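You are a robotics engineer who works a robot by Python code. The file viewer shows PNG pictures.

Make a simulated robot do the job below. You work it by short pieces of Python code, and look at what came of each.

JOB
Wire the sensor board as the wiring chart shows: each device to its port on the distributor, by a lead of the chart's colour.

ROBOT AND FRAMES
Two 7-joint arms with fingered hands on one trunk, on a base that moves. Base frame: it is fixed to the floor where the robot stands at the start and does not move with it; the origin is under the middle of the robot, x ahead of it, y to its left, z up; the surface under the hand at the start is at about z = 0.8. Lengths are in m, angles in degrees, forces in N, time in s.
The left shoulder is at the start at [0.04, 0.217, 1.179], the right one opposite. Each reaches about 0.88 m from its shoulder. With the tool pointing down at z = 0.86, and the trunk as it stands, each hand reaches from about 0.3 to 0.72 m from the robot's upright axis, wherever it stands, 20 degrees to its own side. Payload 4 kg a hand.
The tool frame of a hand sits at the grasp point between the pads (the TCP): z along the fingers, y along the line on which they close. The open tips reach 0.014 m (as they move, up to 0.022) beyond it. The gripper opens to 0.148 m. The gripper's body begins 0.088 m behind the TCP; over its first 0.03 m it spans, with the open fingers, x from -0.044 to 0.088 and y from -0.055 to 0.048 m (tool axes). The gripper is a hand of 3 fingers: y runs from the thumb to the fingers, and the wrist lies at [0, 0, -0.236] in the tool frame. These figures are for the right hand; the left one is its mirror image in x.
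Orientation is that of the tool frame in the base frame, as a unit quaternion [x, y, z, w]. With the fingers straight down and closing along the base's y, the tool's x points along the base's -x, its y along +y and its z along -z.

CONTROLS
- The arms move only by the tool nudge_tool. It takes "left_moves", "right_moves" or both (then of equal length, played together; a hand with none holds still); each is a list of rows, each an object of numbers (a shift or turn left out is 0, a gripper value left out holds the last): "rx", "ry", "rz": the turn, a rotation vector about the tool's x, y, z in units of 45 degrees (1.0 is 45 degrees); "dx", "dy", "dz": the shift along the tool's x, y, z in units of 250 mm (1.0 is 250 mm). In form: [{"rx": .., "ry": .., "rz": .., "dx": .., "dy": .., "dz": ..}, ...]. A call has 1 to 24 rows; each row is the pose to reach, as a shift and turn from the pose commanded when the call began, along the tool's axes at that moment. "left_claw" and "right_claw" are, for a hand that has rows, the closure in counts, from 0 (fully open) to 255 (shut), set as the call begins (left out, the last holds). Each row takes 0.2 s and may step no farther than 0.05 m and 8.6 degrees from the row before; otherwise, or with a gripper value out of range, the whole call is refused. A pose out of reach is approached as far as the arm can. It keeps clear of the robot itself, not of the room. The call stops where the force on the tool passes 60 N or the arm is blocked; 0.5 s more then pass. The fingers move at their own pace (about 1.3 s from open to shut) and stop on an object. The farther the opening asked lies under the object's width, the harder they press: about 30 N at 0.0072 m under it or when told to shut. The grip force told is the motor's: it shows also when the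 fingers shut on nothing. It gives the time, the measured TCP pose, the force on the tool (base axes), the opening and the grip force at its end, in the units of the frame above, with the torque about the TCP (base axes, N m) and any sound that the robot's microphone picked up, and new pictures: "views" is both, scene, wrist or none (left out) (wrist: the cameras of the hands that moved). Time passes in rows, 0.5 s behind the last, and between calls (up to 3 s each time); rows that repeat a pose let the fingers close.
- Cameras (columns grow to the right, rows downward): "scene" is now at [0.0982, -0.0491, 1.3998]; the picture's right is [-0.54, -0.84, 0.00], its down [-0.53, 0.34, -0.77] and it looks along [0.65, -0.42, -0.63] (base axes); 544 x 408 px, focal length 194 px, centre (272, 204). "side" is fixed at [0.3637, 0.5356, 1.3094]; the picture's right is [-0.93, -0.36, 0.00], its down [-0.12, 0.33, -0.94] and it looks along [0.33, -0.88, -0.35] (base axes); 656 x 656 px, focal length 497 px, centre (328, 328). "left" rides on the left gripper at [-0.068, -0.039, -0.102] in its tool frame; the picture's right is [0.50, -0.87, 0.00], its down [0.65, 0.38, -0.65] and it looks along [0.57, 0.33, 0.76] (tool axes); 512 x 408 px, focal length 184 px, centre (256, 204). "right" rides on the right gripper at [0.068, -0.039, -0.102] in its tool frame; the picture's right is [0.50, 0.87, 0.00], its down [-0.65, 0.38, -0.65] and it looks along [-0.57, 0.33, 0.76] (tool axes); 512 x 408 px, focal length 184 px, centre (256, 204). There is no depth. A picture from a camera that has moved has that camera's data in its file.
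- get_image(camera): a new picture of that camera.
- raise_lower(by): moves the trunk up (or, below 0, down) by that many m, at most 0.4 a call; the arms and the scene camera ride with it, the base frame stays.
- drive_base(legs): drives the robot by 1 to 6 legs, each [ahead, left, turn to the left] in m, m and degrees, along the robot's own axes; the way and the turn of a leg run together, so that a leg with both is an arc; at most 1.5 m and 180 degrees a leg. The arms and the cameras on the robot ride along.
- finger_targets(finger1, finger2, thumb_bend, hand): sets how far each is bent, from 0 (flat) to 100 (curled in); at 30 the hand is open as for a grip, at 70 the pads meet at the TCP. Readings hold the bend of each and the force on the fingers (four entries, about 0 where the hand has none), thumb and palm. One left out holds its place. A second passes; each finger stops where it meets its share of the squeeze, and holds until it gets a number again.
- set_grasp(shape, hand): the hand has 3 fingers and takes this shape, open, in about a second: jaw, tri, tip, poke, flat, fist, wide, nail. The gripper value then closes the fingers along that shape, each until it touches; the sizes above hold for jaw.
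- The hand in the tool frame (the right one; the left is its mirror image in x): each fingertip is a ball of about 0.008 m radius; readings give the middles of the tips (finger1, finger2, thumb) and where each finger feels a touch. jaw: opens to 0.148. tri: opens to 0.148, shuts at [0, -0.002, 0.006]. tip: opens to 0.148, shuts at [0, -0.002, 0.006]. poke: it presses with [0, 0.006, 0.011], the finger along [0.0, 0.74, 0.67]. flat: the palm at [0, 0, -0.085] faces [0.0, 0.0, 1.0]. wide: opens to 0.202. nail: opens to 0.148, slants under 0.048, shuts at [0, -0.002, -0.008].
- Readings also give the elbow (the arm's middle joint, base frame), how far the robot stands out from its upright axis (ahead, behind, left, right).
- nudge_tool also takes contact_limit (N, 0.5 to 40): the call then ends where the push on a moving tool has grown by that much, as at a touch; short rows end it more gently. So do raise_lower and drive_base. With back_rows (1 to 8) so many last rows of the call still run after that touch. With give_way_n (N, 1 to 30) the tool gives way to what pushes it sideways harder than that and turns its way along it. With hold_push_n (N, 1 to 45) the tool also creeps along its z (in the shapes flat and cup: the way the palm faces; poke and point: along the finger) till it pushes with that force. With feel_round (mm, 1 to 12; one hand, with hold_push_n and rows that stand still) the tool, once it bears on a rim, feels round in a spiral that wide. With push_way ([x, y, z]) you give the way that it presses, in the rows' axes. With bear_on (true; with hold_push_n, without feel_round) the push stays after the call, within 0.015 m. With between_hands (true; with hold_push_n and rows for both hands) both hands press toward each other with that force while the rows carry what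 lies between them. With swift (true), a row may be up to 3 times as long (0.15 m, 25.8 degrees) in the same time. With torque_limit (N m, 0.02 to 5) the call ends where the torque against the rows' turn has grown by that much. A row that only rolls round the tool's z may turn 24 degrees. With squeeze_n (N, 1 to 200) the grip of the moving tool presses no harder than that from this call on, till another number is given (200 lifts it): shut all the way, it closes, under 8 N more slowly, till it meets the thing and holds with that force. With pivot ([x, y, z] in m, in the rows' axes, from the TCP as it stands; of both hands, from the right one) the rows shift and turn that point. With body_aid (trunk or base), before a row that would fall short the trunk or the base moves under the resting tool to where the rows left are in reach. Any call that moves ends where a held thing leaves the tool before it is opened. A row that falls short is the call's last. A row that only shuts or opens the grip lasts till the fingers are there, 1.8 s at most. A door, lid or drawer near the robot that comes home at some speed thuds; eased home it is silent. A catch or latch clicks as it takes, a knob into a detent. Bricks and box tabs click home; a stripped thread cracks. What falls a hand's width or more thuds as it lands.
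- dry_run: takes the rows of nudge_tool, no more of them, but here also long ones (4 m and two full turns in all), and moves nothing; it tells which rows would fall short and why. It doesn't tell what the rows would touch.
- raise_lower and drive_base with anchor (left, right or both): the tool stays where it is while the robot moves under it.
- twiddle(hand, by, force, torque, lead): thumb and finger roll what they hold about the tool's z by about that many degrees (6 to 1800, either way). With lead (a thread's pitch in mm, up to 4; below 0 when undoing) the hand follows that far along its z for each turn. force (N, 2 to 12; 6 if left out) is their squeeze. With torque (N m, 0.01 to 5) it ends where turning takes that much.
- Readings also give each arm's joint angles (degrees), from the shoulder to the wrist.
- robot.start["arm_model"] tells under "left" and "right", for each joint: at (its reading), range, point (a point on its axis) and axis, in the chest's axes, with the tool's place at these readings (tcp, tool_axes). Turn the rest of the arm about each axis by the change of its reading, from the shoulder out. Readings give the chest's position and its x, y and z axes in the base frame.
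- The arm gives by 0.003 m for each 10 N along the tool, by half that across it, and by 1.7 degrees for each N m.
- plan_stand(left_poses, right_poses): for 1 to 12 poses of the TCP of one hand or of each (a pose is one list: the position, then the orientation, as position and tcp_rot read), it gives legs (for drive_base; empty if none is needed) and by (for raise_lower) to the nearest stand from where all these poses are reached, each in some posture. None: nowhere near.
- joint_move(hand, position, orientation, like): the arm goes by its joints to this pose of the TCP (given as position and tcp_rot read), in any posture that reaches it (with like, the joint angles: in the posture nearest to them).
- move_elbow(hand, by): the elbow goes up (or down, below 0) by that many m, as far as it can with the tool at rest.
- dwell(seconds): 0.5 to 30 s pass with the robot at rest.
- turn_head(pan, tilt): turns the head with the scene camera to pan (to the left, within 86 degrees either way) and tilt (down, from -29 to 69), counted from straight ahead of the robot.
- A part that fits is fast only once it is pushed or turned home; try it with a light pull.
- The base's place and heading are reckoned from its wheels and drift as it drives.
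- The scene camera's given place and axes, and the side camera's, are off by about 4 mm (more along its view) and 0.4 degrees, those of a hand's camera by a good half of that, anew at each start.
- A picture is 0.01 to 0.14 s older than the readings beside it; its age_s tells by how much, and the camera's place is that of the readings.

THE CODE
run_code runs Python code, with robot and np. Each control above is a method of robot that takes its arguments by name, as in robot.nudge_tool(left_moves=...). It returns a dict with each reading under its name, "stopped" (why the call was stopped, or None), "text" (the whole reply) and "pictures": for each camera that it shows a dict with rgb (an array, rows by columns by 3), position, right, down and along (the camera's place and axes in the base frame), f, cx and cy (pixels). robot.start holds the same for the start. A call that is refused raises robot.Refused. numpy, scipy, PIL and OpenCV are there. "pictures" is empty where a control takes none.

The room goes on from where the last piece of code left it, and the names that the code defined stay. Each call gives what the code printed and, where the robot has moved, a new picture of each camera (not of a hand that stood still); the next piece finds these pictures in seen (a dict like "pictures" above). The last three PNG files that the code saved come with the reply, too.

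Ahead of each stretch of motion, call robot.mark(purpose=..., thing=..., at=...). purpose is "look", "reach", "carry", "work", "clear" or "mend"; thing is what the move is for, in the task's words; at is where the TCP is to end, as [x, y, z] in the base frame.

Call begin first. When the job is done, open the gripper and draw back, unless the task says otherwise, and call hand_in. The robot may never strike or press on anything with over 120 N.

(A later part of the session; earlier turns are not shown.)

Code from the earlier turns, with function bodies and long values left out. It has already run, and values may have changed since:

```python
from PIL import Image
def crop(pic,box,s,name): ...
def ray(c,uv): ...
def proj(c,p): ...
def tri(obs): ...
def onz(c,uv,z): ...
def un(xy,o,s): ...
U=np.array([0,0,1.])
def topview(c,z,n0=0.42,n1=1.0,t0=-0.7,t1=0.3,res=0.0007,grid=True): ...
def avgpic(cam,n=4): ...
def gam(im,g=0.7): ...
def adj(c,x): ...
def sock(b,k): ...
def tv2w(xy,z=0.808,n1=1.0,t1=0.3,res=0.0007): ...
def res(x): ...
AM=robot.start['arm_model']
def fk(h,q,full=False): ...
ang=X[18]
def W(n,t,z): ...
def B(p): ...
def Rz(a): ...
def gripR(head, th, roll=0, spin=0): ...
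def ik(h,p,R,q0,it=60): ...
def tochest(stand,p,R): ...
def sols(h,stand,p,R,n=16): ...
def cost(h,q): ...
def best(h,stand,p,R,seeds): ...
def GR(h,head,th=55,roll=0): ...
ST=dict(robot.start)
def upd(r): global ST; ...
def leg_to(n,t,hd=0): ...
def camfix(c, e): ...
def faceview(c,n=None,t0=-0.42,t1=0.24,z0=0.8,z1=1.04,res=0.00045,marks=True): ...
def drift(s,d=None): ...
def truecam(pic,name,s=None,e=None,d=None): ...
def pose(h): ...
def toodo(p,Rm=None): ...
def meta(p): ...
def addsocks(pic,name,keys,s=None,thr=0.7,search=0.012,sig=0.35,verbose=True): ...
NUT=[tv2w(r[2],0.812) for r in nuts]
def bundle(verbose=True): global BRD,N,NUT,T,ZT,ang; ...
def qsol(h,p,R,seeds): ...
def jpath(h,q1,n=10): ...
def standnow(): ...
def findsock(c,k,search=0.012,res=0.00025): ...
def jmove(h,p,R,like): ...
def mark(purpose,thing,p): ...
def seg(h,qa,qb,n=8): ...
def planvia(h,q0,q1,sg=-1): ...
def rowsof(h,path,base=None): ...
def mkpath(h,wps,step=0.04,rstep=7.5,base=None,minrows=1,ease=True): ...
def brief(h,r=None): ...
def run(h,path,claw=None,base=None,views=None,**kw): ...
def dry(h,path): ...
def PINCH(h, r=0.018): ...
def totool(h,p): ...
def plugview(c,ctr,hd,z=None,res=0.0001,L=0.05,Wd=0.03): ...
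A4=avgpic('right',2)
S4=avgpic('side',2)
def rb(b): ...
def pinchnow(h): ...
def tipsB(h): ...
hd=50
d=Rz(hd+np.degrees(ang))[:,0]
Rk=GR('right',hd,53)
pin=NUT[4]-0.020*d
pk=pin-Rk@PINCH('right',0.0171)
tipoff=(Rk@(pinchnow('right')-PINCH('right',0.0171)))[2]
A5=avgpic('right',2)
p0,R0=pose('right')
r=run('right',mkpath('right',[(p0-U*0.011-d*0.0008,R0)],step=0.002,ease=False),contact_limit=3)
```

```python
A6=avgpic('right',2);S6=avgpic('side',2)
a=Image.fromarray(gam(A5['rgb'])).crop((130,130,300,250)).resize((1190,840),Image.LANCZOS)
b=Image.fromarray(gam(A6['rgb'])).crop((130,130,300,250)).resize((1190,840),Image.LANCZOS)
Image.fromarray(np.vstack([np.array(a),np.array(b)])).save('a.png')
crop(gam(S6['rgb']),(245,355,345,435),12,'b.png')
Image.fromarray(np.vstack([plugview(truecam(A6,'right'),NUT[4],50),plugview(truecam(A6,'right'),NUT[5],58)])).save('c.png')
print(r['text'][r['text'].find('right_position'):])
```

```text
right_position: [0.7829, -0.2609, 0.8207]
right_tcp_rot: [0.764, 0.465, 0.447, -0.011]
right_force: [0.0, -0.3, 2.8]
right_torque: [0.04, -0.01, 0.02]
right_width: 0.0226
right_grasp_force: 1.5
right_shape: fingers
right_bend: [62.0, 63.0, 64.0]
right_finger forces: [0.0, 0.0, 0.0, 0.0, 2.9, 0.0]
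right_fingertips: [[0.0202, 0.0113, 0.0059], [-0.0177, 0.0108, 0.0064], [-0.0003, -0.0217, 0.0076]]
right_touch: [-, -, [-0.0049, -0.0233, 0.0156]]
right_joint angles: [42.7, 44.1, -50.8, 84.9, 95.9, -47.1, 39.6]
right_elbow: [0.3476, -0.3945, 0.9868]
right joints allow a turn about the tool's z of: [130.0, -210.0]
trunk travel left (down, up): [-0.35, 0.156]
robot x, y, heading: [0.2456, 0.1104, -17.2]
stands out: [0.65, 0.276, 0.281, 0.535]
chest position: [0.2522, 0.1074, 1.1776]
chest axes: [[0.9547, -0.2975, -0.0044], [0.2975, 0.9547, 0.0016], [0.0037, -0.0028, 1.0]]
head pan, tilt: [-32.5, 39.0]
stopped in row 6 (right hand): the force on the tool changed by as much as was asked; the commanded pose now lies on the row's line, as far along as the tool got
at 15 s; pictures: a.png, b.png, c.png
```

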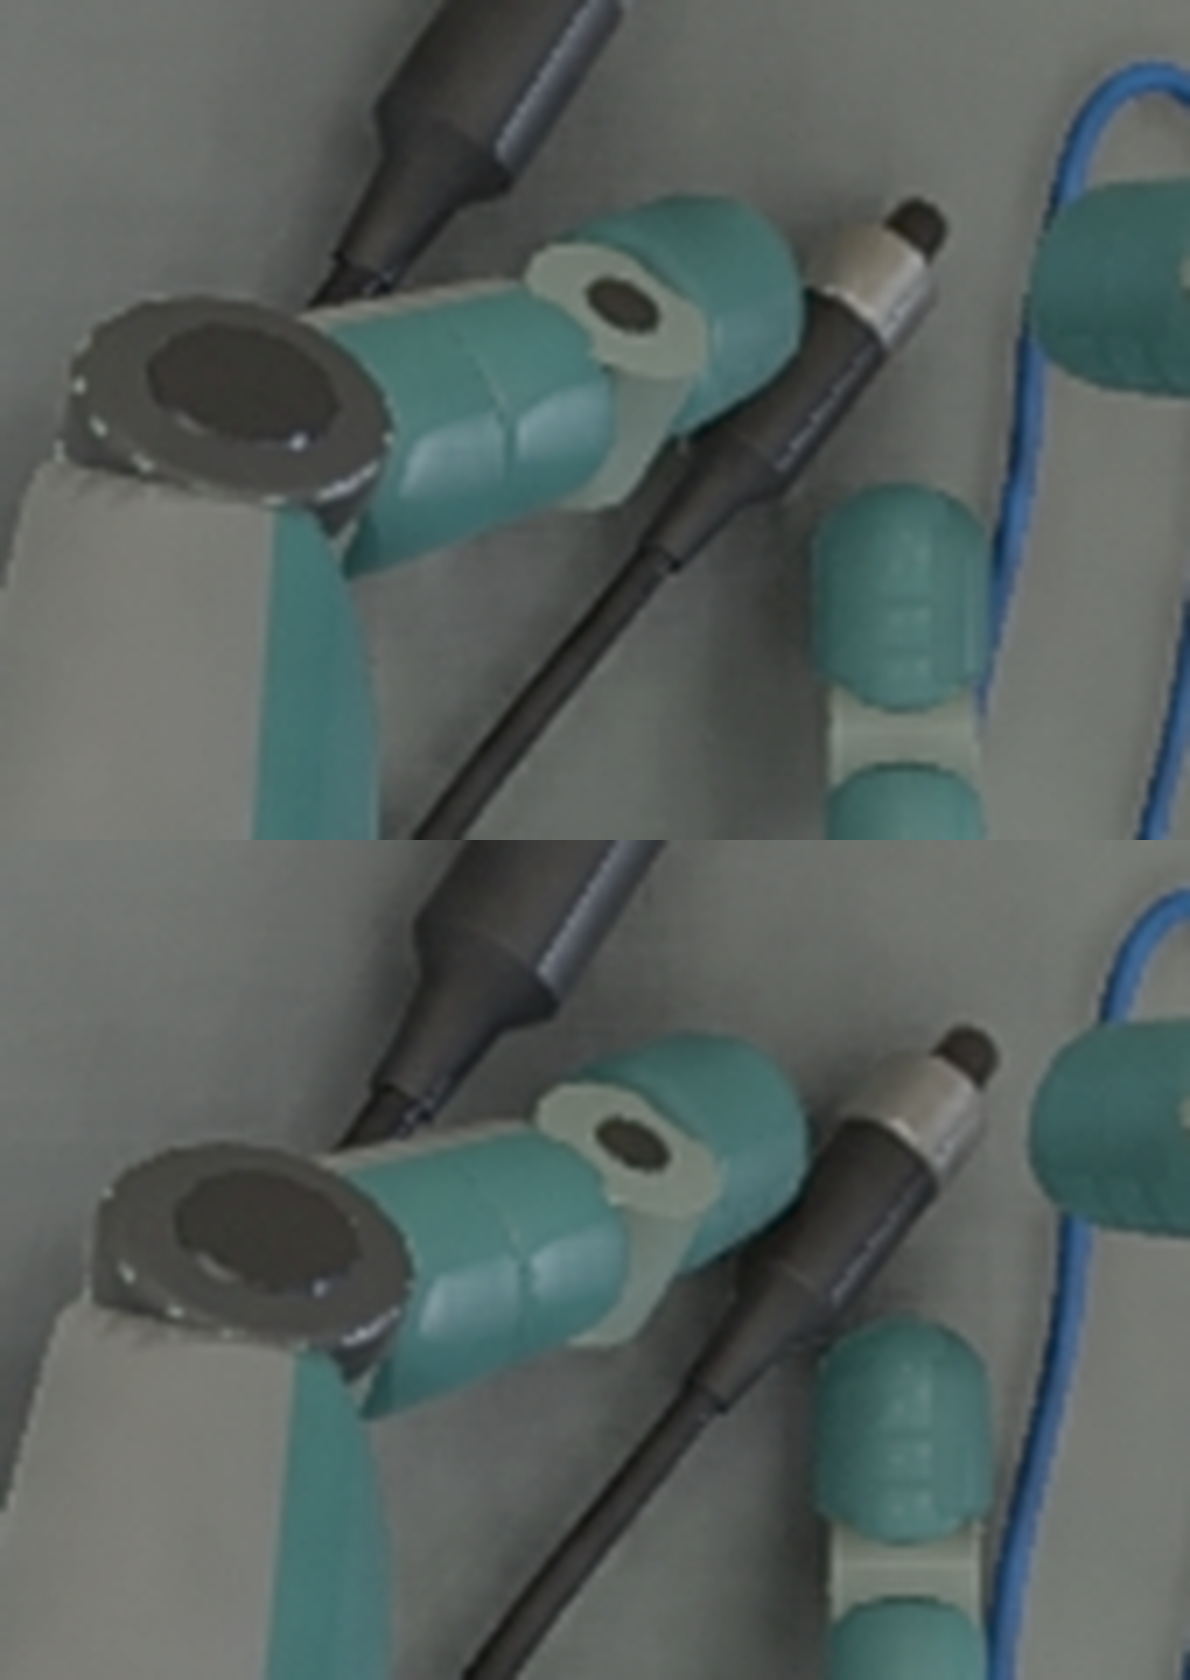

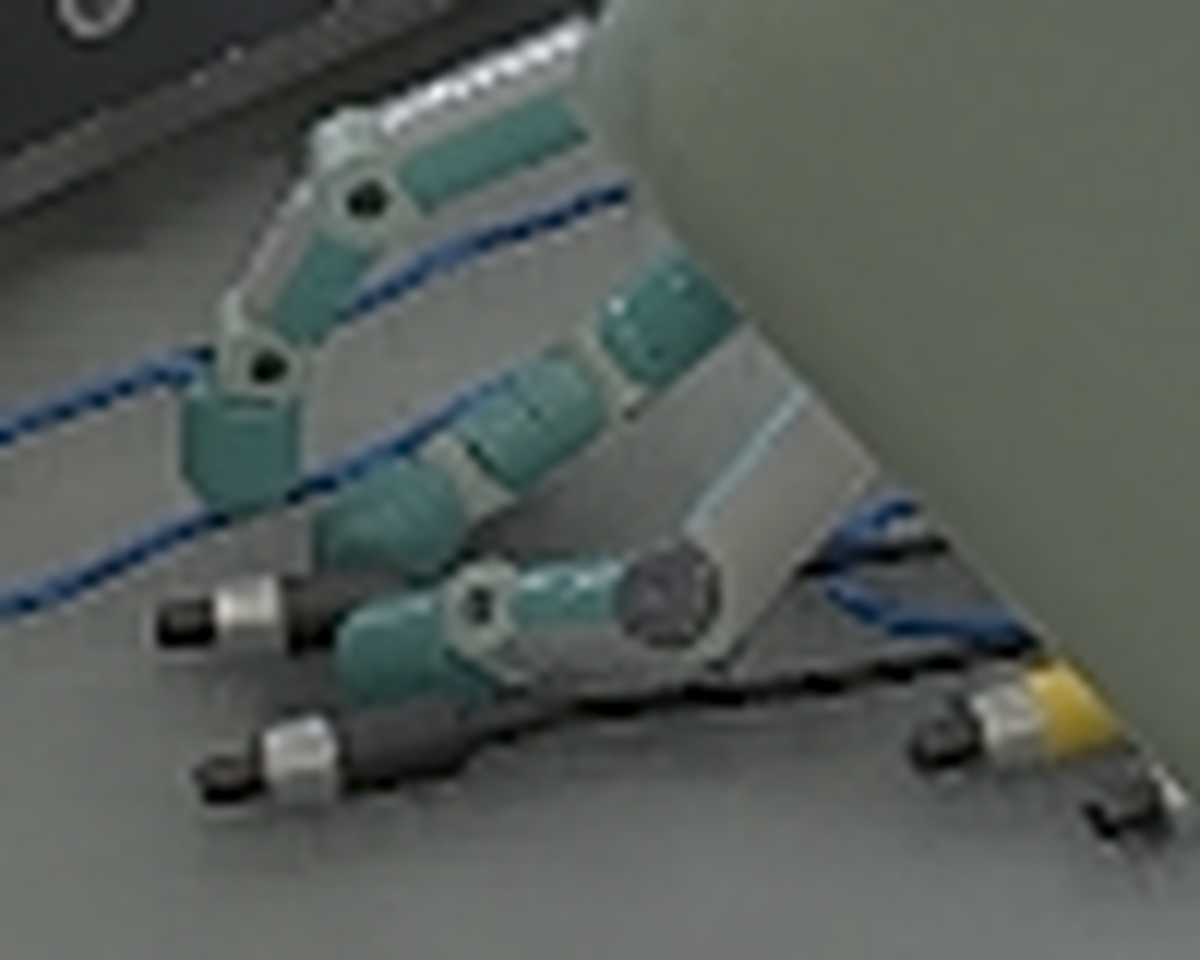

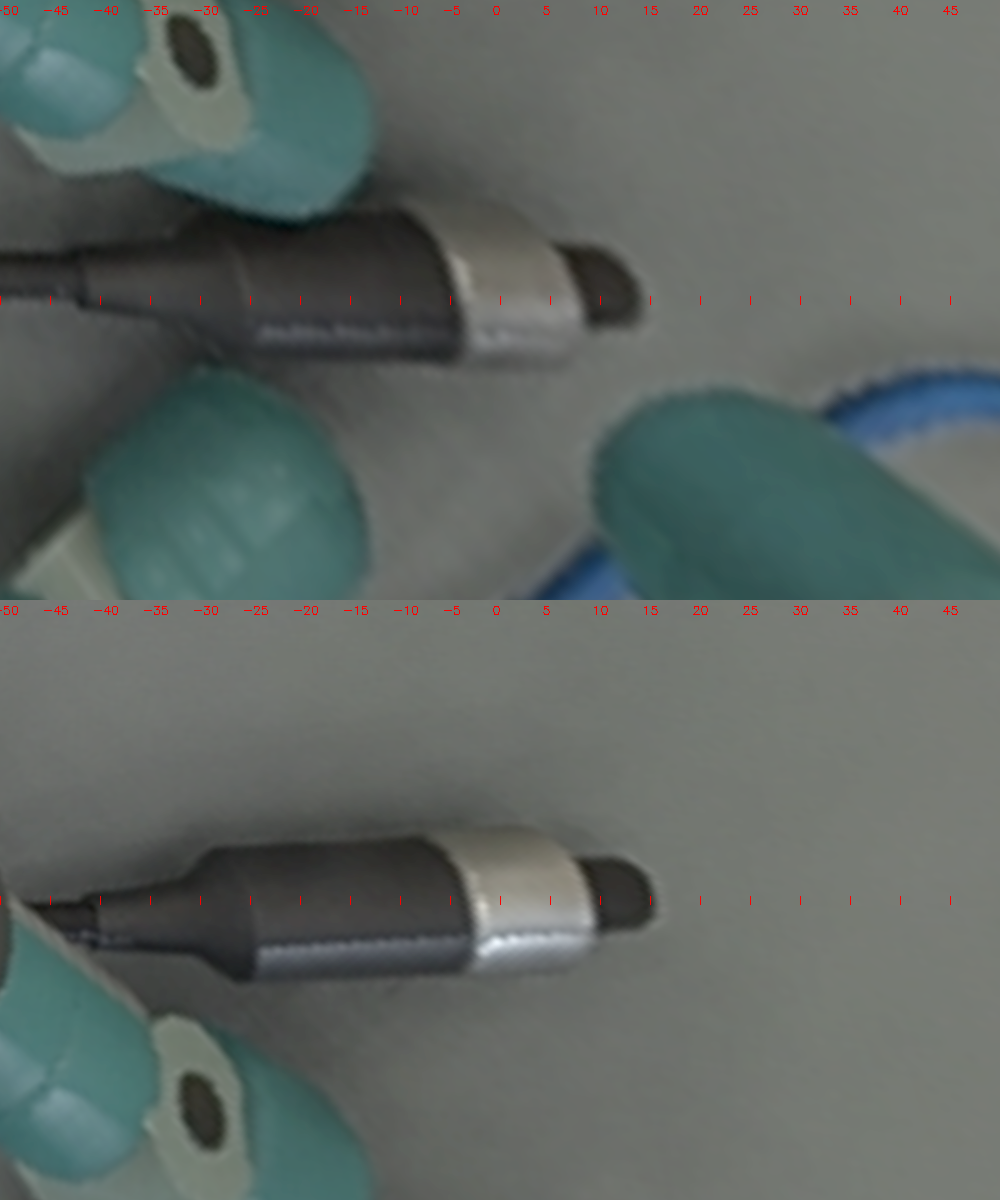

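```python
def touch(): 
    return [l for l in ST['text'].split('\n') if 'touch' in l or 'sound' in l or 'hear' in l]
r=upd(robot.finger_targets(finger2=69,thumb_bend=69,hand='right'));brief('right');print(touch());print(tipsB('right'))
A7=avgpic('right',2);S7=avgpic('side',2)
crop(gam(A7['rgb']),(150,120,350,260),7,'a.png')
crop(gam(S7['rgb']),(245,355,345,435),10,'b.png')
```

```text
t 16.4 stop: None | right B [ 0.8209 -0.0168  0.8214] F [-0.7 -0.1  2.5] Tq [0.03 0.02 0.01] w 0.0182 gf 6.4 bend [62.0, 67.0, 69.0] ff [0.1, 5.9, 0.1, 0.0, 6.5, 0.0]
   tips [[0.0202, 0.0113, 0.0059], [-0.01, 0.0096, 0.0073], [-0.0001, -0.0148, 0.0094]] q [42.6, 44.1, -50.9, 85.0, 95.7, -47.1, 39.7]
['right_touch: [-, [-0.007, 0.0033, 0.0083], [-0.0037, -0.0115, 0.0112]]']
[[ 0.8327 -0.0023  0.8363]
 [ 0.8334 -0.0226  0.8139]
 [ 0.8131 -0.0063  0.8098]]
at 16 s; pictures: scene, right, side, a.png, b.png
```

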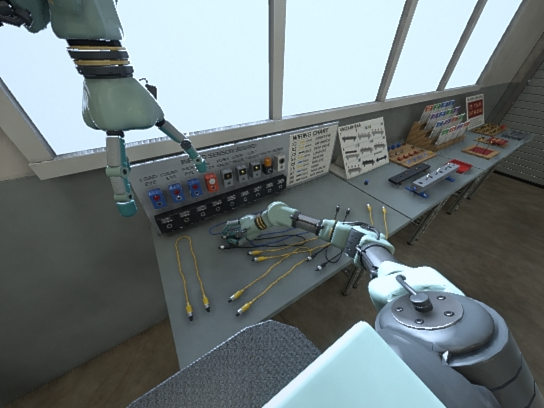

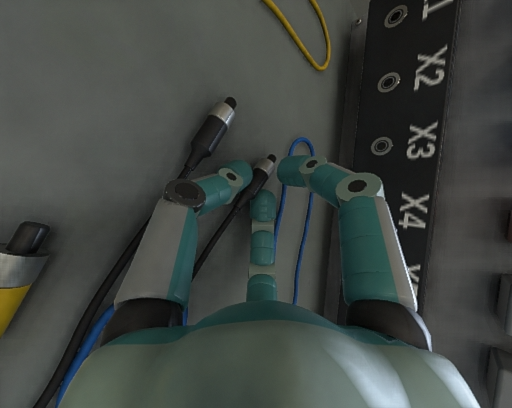

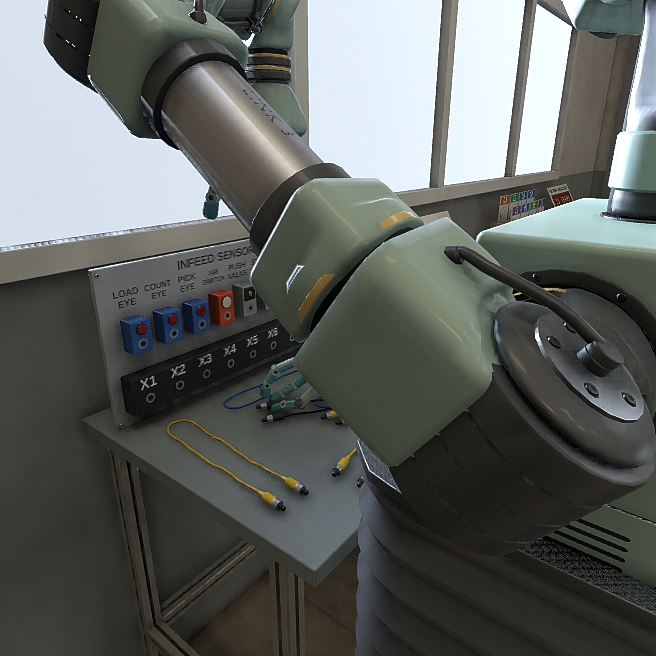

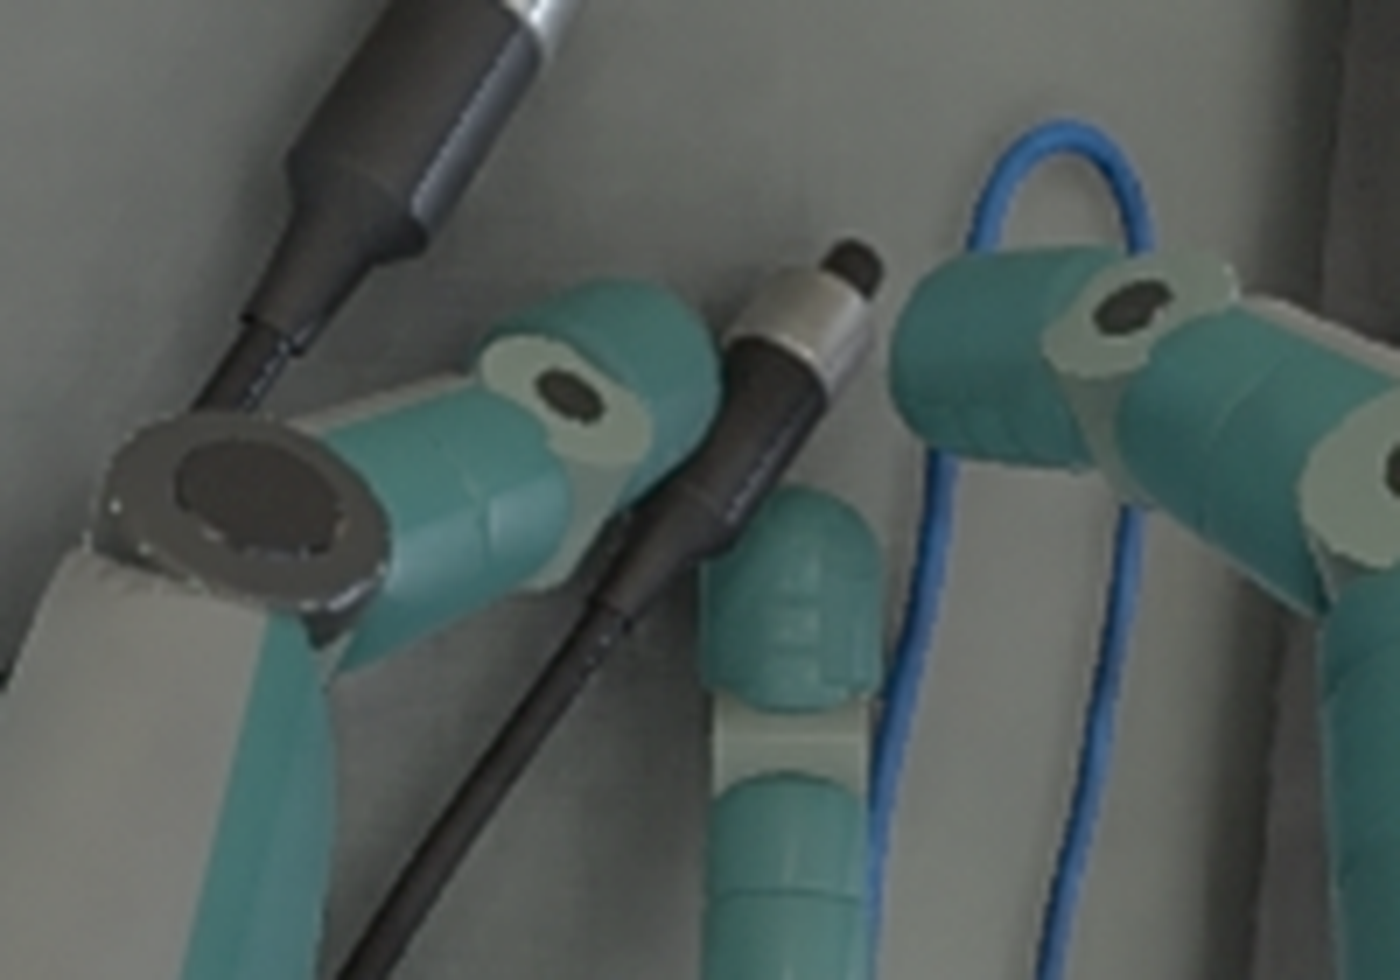

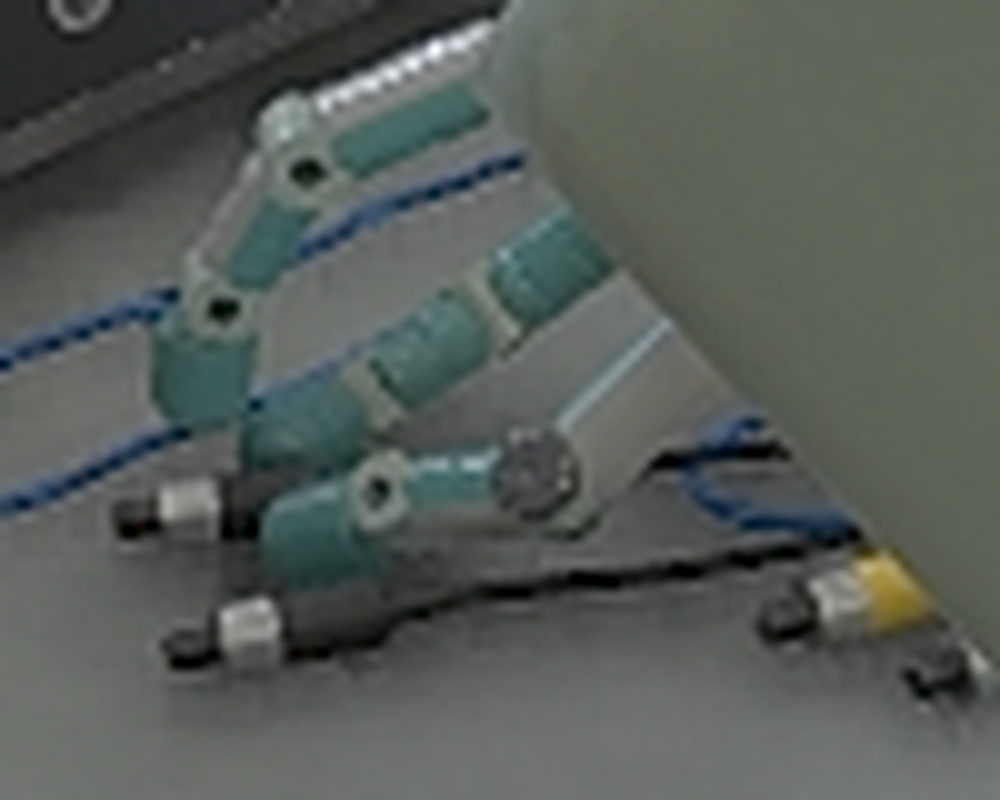

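```python
r=upd(robot.finger_targets(finger1=70,finger2=73,thumb_bend=73,hand='right'));brief('right');print(touch());print(tipsB('right'))
A7=avgpic('right',2);S7=avgpic('side',2)
crop(gam(A7['rgb']),(150,120,350,260),7,'a.png')
crop(gam(S7['rgb']),(245,355,345,435),10,'b.png')
```

```text
t 17.4 stop: None | right B [ 0.821  -0.0166  0.8209] F [ 0.2 -0.4  0.6] Tq [-0.01 -0.01  0.  ] w 0.0001 gf 20.3 bend [67.0, 64.0, 74.0] ff [2.7, 17.0, 0.0, 0.1, 20.3, 0.0]
   tips [[0.0097, 0.0069, 0.007], [-0.0093, 0.0204, 0.0079], [0.0009, 0.0017, -0.0006]] q [42.6, 44.1, -50.9, 85.0, 95.7, -47.1, 39.7]
['right_touch: [[0.0057, 0.0083, 0.0105], [-0.0081, 0.015, 0.0069], [-0.0042, 0.0013, 0.0086]]']
[[ 0.83   -0.0076  0.8261]
 [ 0.843  -0.0252  0.8178]
 [ 0.8221 -0.0169  0.8226]]
at 17 s; pictures: scene, right, side, a.png, b.png
```

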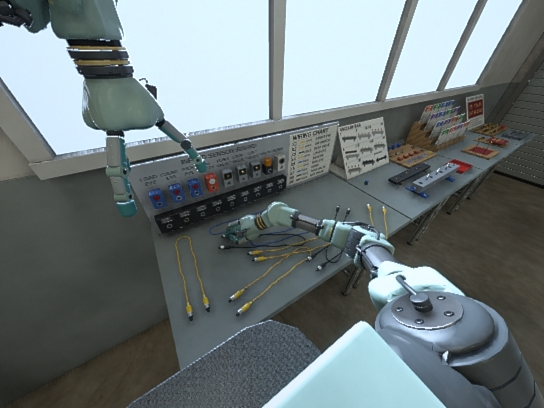

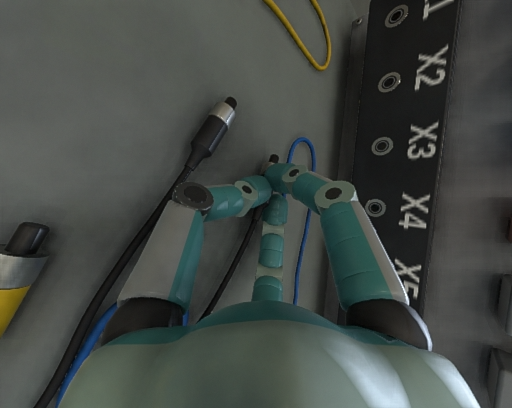

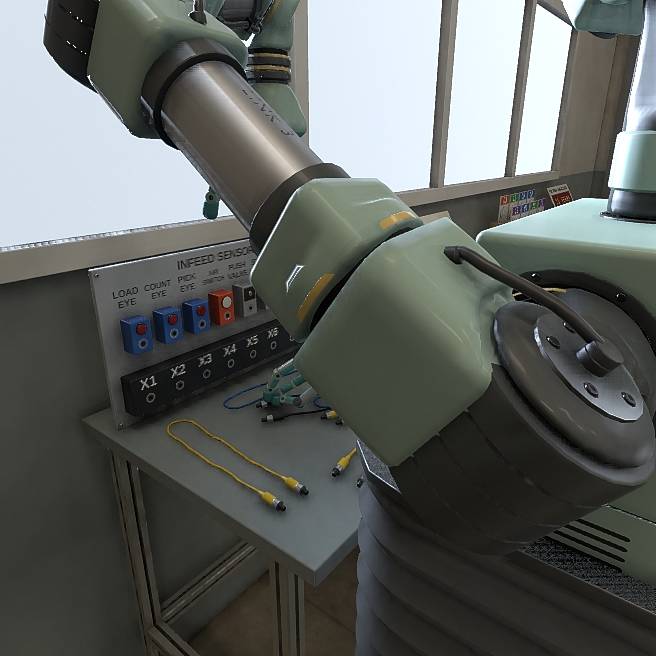

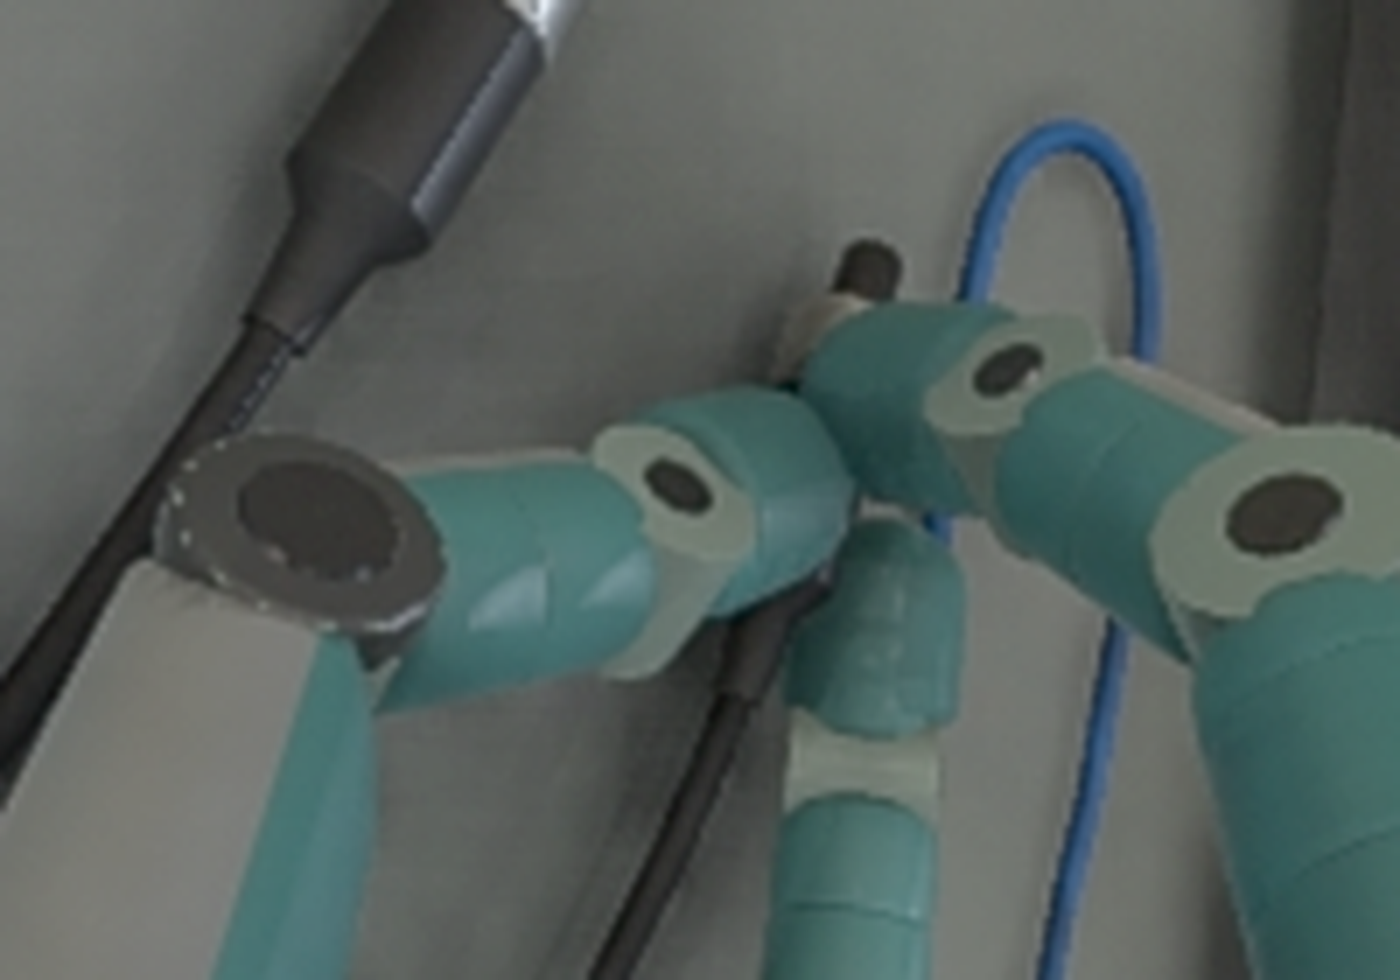

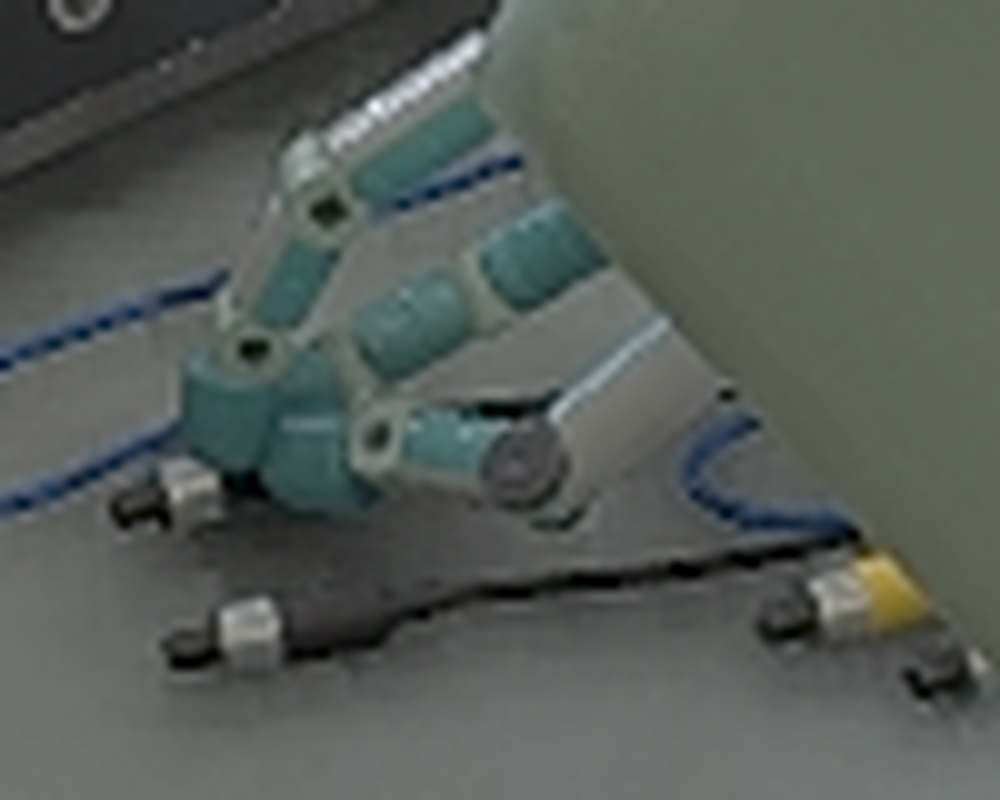

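```python
def allsols(h,stand,p,R,sg,n=14):
    pc,Rc=tochest(stand,p,R);lim=np.array(AM[h]['range']);out=[]
    for q3 in(-10,-40,-70,-100,-130):
      for q5,q7 in (((-150,0),(-120,-60),(-150,80)) if sg>0 else ((30,-100),(90,-150),(100,150))):
        q,ok=ik(h,pc,Rc,[40+max(0,-q3-40)*0.7,20,q3,80,q5,sg*65,q7],30)
        if ok and q[5]*sg>0: out.append((cost(h,q),q,fk(h,q,True)[2][3][2]+stand[3]))
    return sorted(out,key=lambda a:-a[0])
stand=(0.2,0.18,0,1.18)
for nm,p,R in [('X3 r0',W(0.93,0.044,0.868),gripR(0,58,0)),('X3 r+25',W(0.93,0.044,0.868),gripR(0,58,25)),('X3 r+45',W(0.93,0.044,0.868),gripR(0,58,45)),('X1 r+30',W(0.93,0.175,0.868),gripR(0,58,30)),('X6 r0',W(0.93,-0.15,0.868),gripR(0,58,0)),('U3 r+30',W(0.93,0.044,0.975),gripR(0,58,30)),('K1',W(0.82,-0.01,0.82),gripR(50,50))]:
    print(nm,B(R[:,2]).round(2))
    for sg in(1,-1):
        s=allsols('right',stand,p,R,sg)
        for c,q,e in s[:2]:print('   ',round(c),q.round(),round(e,2))
```

```text
X3 r0 [ 0.85  0.   -0.53]
    48 [ 68.  25. -88.  80.  31. -65. -82.] 1.05
    48 [ 70.  25. -91.  80.  31. -64. -79.] 1.06
X3 r+25 [ 0.85  0.22 -0.48]
    42 [  44.   22.  -43.   80.   31.  -52. -109.] 0.95
    40 [  47.   24.  -50.   80.   31.  -50. -102.] 0.96
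X3 r+45 [ 0.85  0.37 -0.37]
    7 [  38.   20.  -32.   77. -157.   39.   41.] 0.92
    7 [  38.   20.  -32.   77. -157.   39.   42.] 0.92
    33 [  36.   16.  -24.   77.   45.  -43. -126.] 0.91
    32 [  37.   17.  -27.   77.   45.  -42. -123.] 0.91
X1 r+30 [ 0.85  0.26 -0.46]
    38 [ 70.  16. -95.  73.  21. -48. -51.] 1.06
    38 [ 62.  15. -81.  73.  21. -50. -64.] 1.02
X6 r0 [ 0.85  0.   -0.53]
    40 [  47.   39.  -47.   78.   37.  -50. -128.] 0.99
    37 [  51.   41.  -57.   78.   36.  -47. -122.] 1.01
U3 r+30 [ 0.85  0.26 -0.46]
    51 [ 57.  30. -53.  89.  44. -61. -94.] 1.02
    48 [ 60.  31. -58.  89.  44. -58. -90.] 1.03
K1 [ 0.49  0.59 -0.64]
    46 [  41.   40.  -45.   83. -117.   56.  -47.] 0.98
    46 [  40.   39.  -43.   83. -118.   57.  -47.] 0.97
    15 [ 63.  47. -86.  83. 105. -29. 157.] 1.06
    10 [ 48.  44. -60.  83.  96. -45. 162.] 1.01
at 17 s; pictures: none, as the robot has not moved
```

```python
r=upd(robot.finger_targets(finger1=68,finger2=70,thumb_bend=68.5,hand='right'));brief('right');print(touch());print(tipsB('right'))
A7=avgpic('right',2);S7=avgpic('side',2)
crop(gam(A7['rgb']),(150,120,350,260),7,'a.png')
crop(gam(S7['rgb']),(245,355,345,435),10,'b.png')
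```

```text
t 18.7 stop: None | right B [ 0.8205 -0.0161  0.8233] F [-0.6 -0.6  4. ] Tq [ 0.01  0.04 -0.01] w 0.0089 gf 11.0 bend [68.0, 70.0, 67.0] ff [0.0, 10.0, 0.0, 0.0, 11.4, 0.0]
   tips [[0.0112, 0.006, 0.0064], [-0.0062, 0.0047, 0.0058], [0.0001, -0.0162, 0.0069]] q [42.8, 44.2, -51.0, 85.1, 95.6, -47.3, 40.1]
['right_touch: [-, [-0.0074, -0.0006, 0.011], [-0.0034, -0.0116, 0.0096]]']
[[ 0.8284 -0.006   0.8296]
 [ 0.8278 -0.0185  0.8174]
 [ 0.8102 -0.0065  0.8127]]
at 19 s; pictures: scene, right, side, a.png, b.png
```

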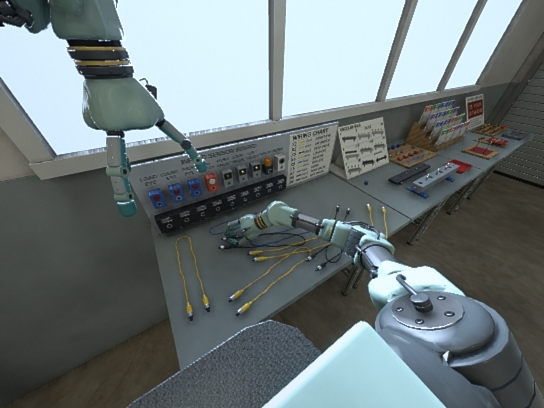

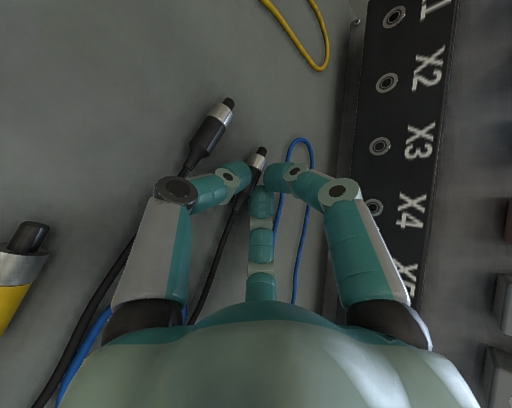

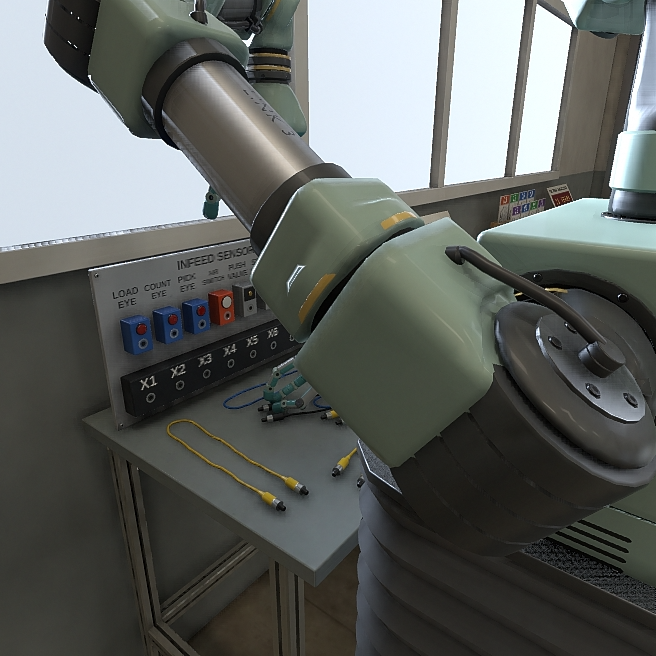

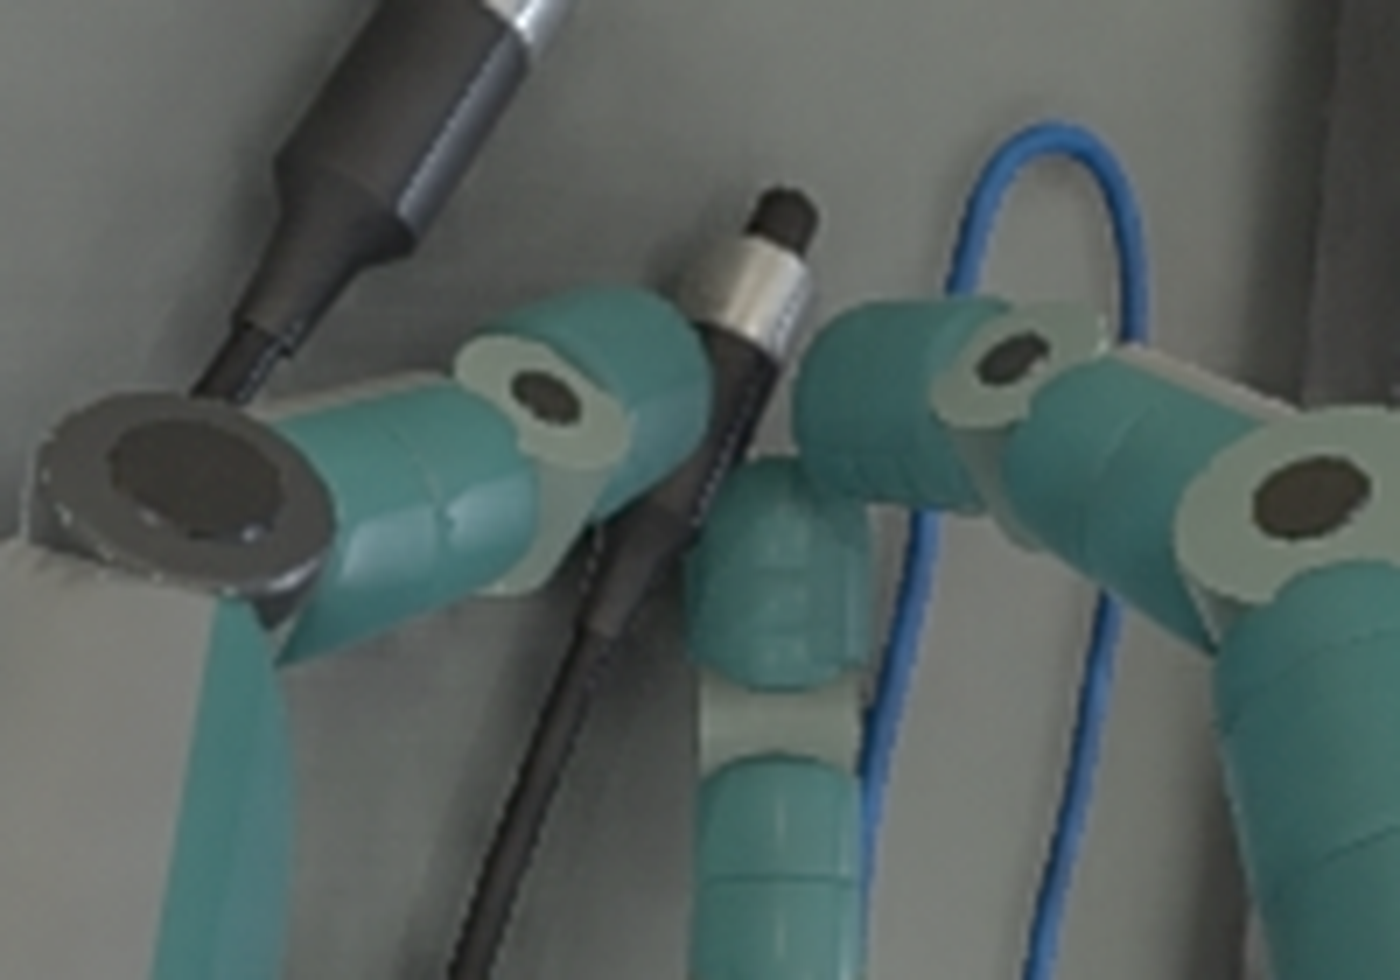

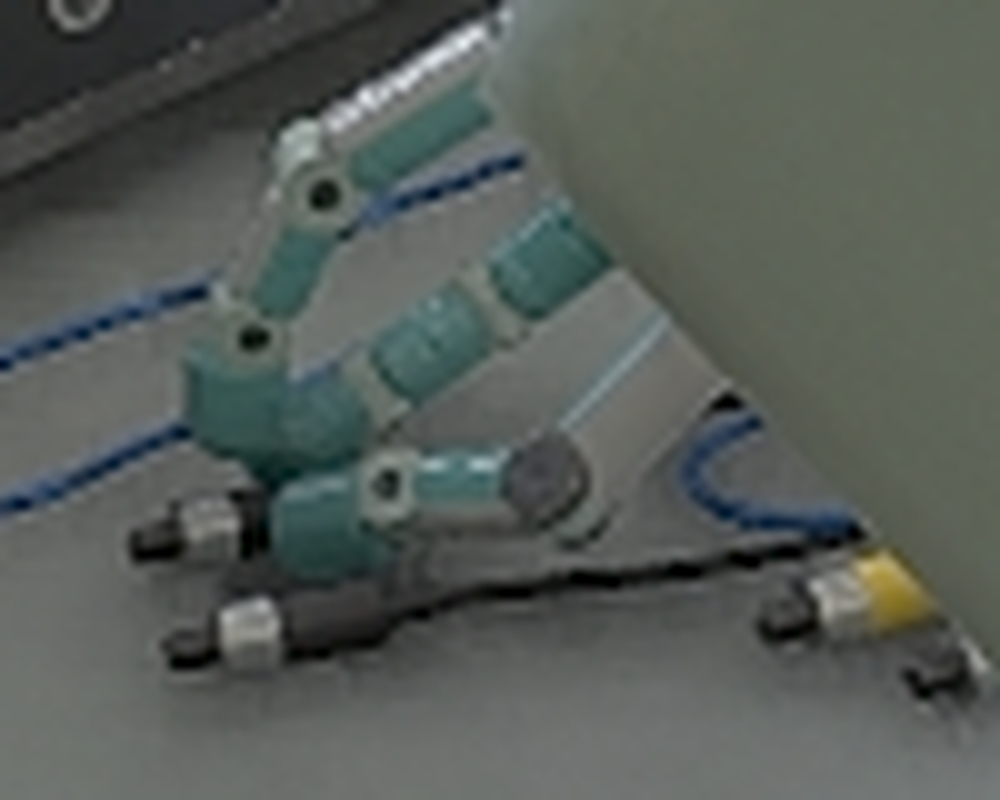

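```python
def showseg(h,a,b):
    s=seg(h,np.array(a,float),np.array(b,float));print('len %.2f dev %.2f rot %.0f'%(s[0],s[1],np.degrees(s[4])));print(np.c_[B(s[2]),B(s[3])].round(2))
c,qa=qsol('right',W(0.80,-0.035,0.89),gripR(55,50),[[41,40,-45,83,-117,56,-47]]);print(c,qa)
c,qb=qsol('right',W(0.90,0.044,0.885),gripR(0,50),[[55,25,-65,80,31,-60,-95]]);print(c,qb)
c,qc=qsol('right',W(0.78,-0.06,0.90),GR('right',50,53),[ST['right_joint angles']]);print(c,qc)
showseg('right',qa,qb);showseg('right',qc,qa)
print(ST['text'][ST['text'].find('right_position'):])
```

```text
52.542162462282874 [  45.5292   47.5576  -43.7865   90.5161 -111.4578   64.4401  -49.851 ]
48.48507220463817 [ 59.6577  25.4851 -66.987   88.1851  43.5666 -82.05   -95.7083]
41.48572767382976 [ 44.6134  56.2609 -48.9956  97.8287 101.3895 -51.4857  47.2096]
len 0.47 dev 0.19 rot 128
[[ 0.8  -0.03  0.89  0.44 -0.29  1.01]
 [ 0.82  0.03  0.95  0.45 -0.28  1.01]
 [ 0.85  0.06  1.01  0.47 -0.26  1.01]
 [ 0.88  0.07  1.06  0.48 -0.25  1.  ]
 [ 0.91  0.06  1.07  0.49 -0.23  1.  ]
 [ 0.94  0.04  1.05  0.51 -0.22  1.01]
 [ 0.95  0.04  1.    0.52 -0.2   1.01]
 [ 0.94  0.04  0.94  0.53 -0.19  1.01]
 [ 0.9   0.04  0.88  0.54 -0.17  1.02]]
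len 0.51 dev 0.20 rot 256
[[ 0.78 -0.06  0.9   0.41 -0.33  1.03]
 [ 0.84 -0.09  0.93  0.41 -0.32  1.03]
 [ 0.88 -0.11  0.99  0.42 -0.32  1.03]
 [ 0.89 -0.09  1.05  0.42 -0.31  1.03]
 [ 0.87 -0.06  1.08  0.43 -0.31  1.02]
 [ 0.84 -0.02  1.07  0.43 -0.31  1.02]
 [ 0.81  0.01  1.03  0.43 -0.3   1.02]
 [ 0.8   0.01  0.96  0.44 -0.3   1.01]
 [ 0.8  -0.03  0.89  0.44 -0.29  1.01]]
right_position: [0.7831, -0.2604, 0.8233]
right_tcp_rot: [0.764, 0.467, 0.445, -0.01]
right_force: [-0.8, -0.4, 4.0]
right_mean force: [-0.4, 0.11, 3.14]
right_torque: [0.02, 0.04, -0.01]
right_width: 0.0089
right_grasp_force: 11.0
right_shape: fingers
right_bend: [68.0, 70.0, 67.0]
right_finger forces: [0.0, 10.0, 0.0, 0.0, 11.4, 0.0]
right_fingertips: [[0.0112, 0.006, 0.0064], [-0.0062, 0.0047, 0.0058], [0.0001, -0.0162, 0.0069]]
right_touch: [-, [-0.0074, -0.0006, 0.011], [-0.0034, -0.0116, 0.0096]]
right_joint angles: [42.8, 44.2, -51.0, 85.1, 95.6, -47.3, 40.1]
right_elbow: [0.3465, -0.3948, 0.9874]
trunk travel left (down, up): [-0.35, 0.156]
robot x, y, heading: [0.2456, 0.1104, -17.2]
stands out: [0.644, 0.276, 0.281, 0.536]
chest position: [0.2516, 0.1079, 1.1777]
chest axes: [[0.9547, -0.2974, -0.0038], [0.2974, 0.9547, 0.0014], [0.0032, -0.0024, 1.0]]
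head pan, tilt: [-32.5, 39.0]
at 19 s; pictures: none, as the robot has not moved
```

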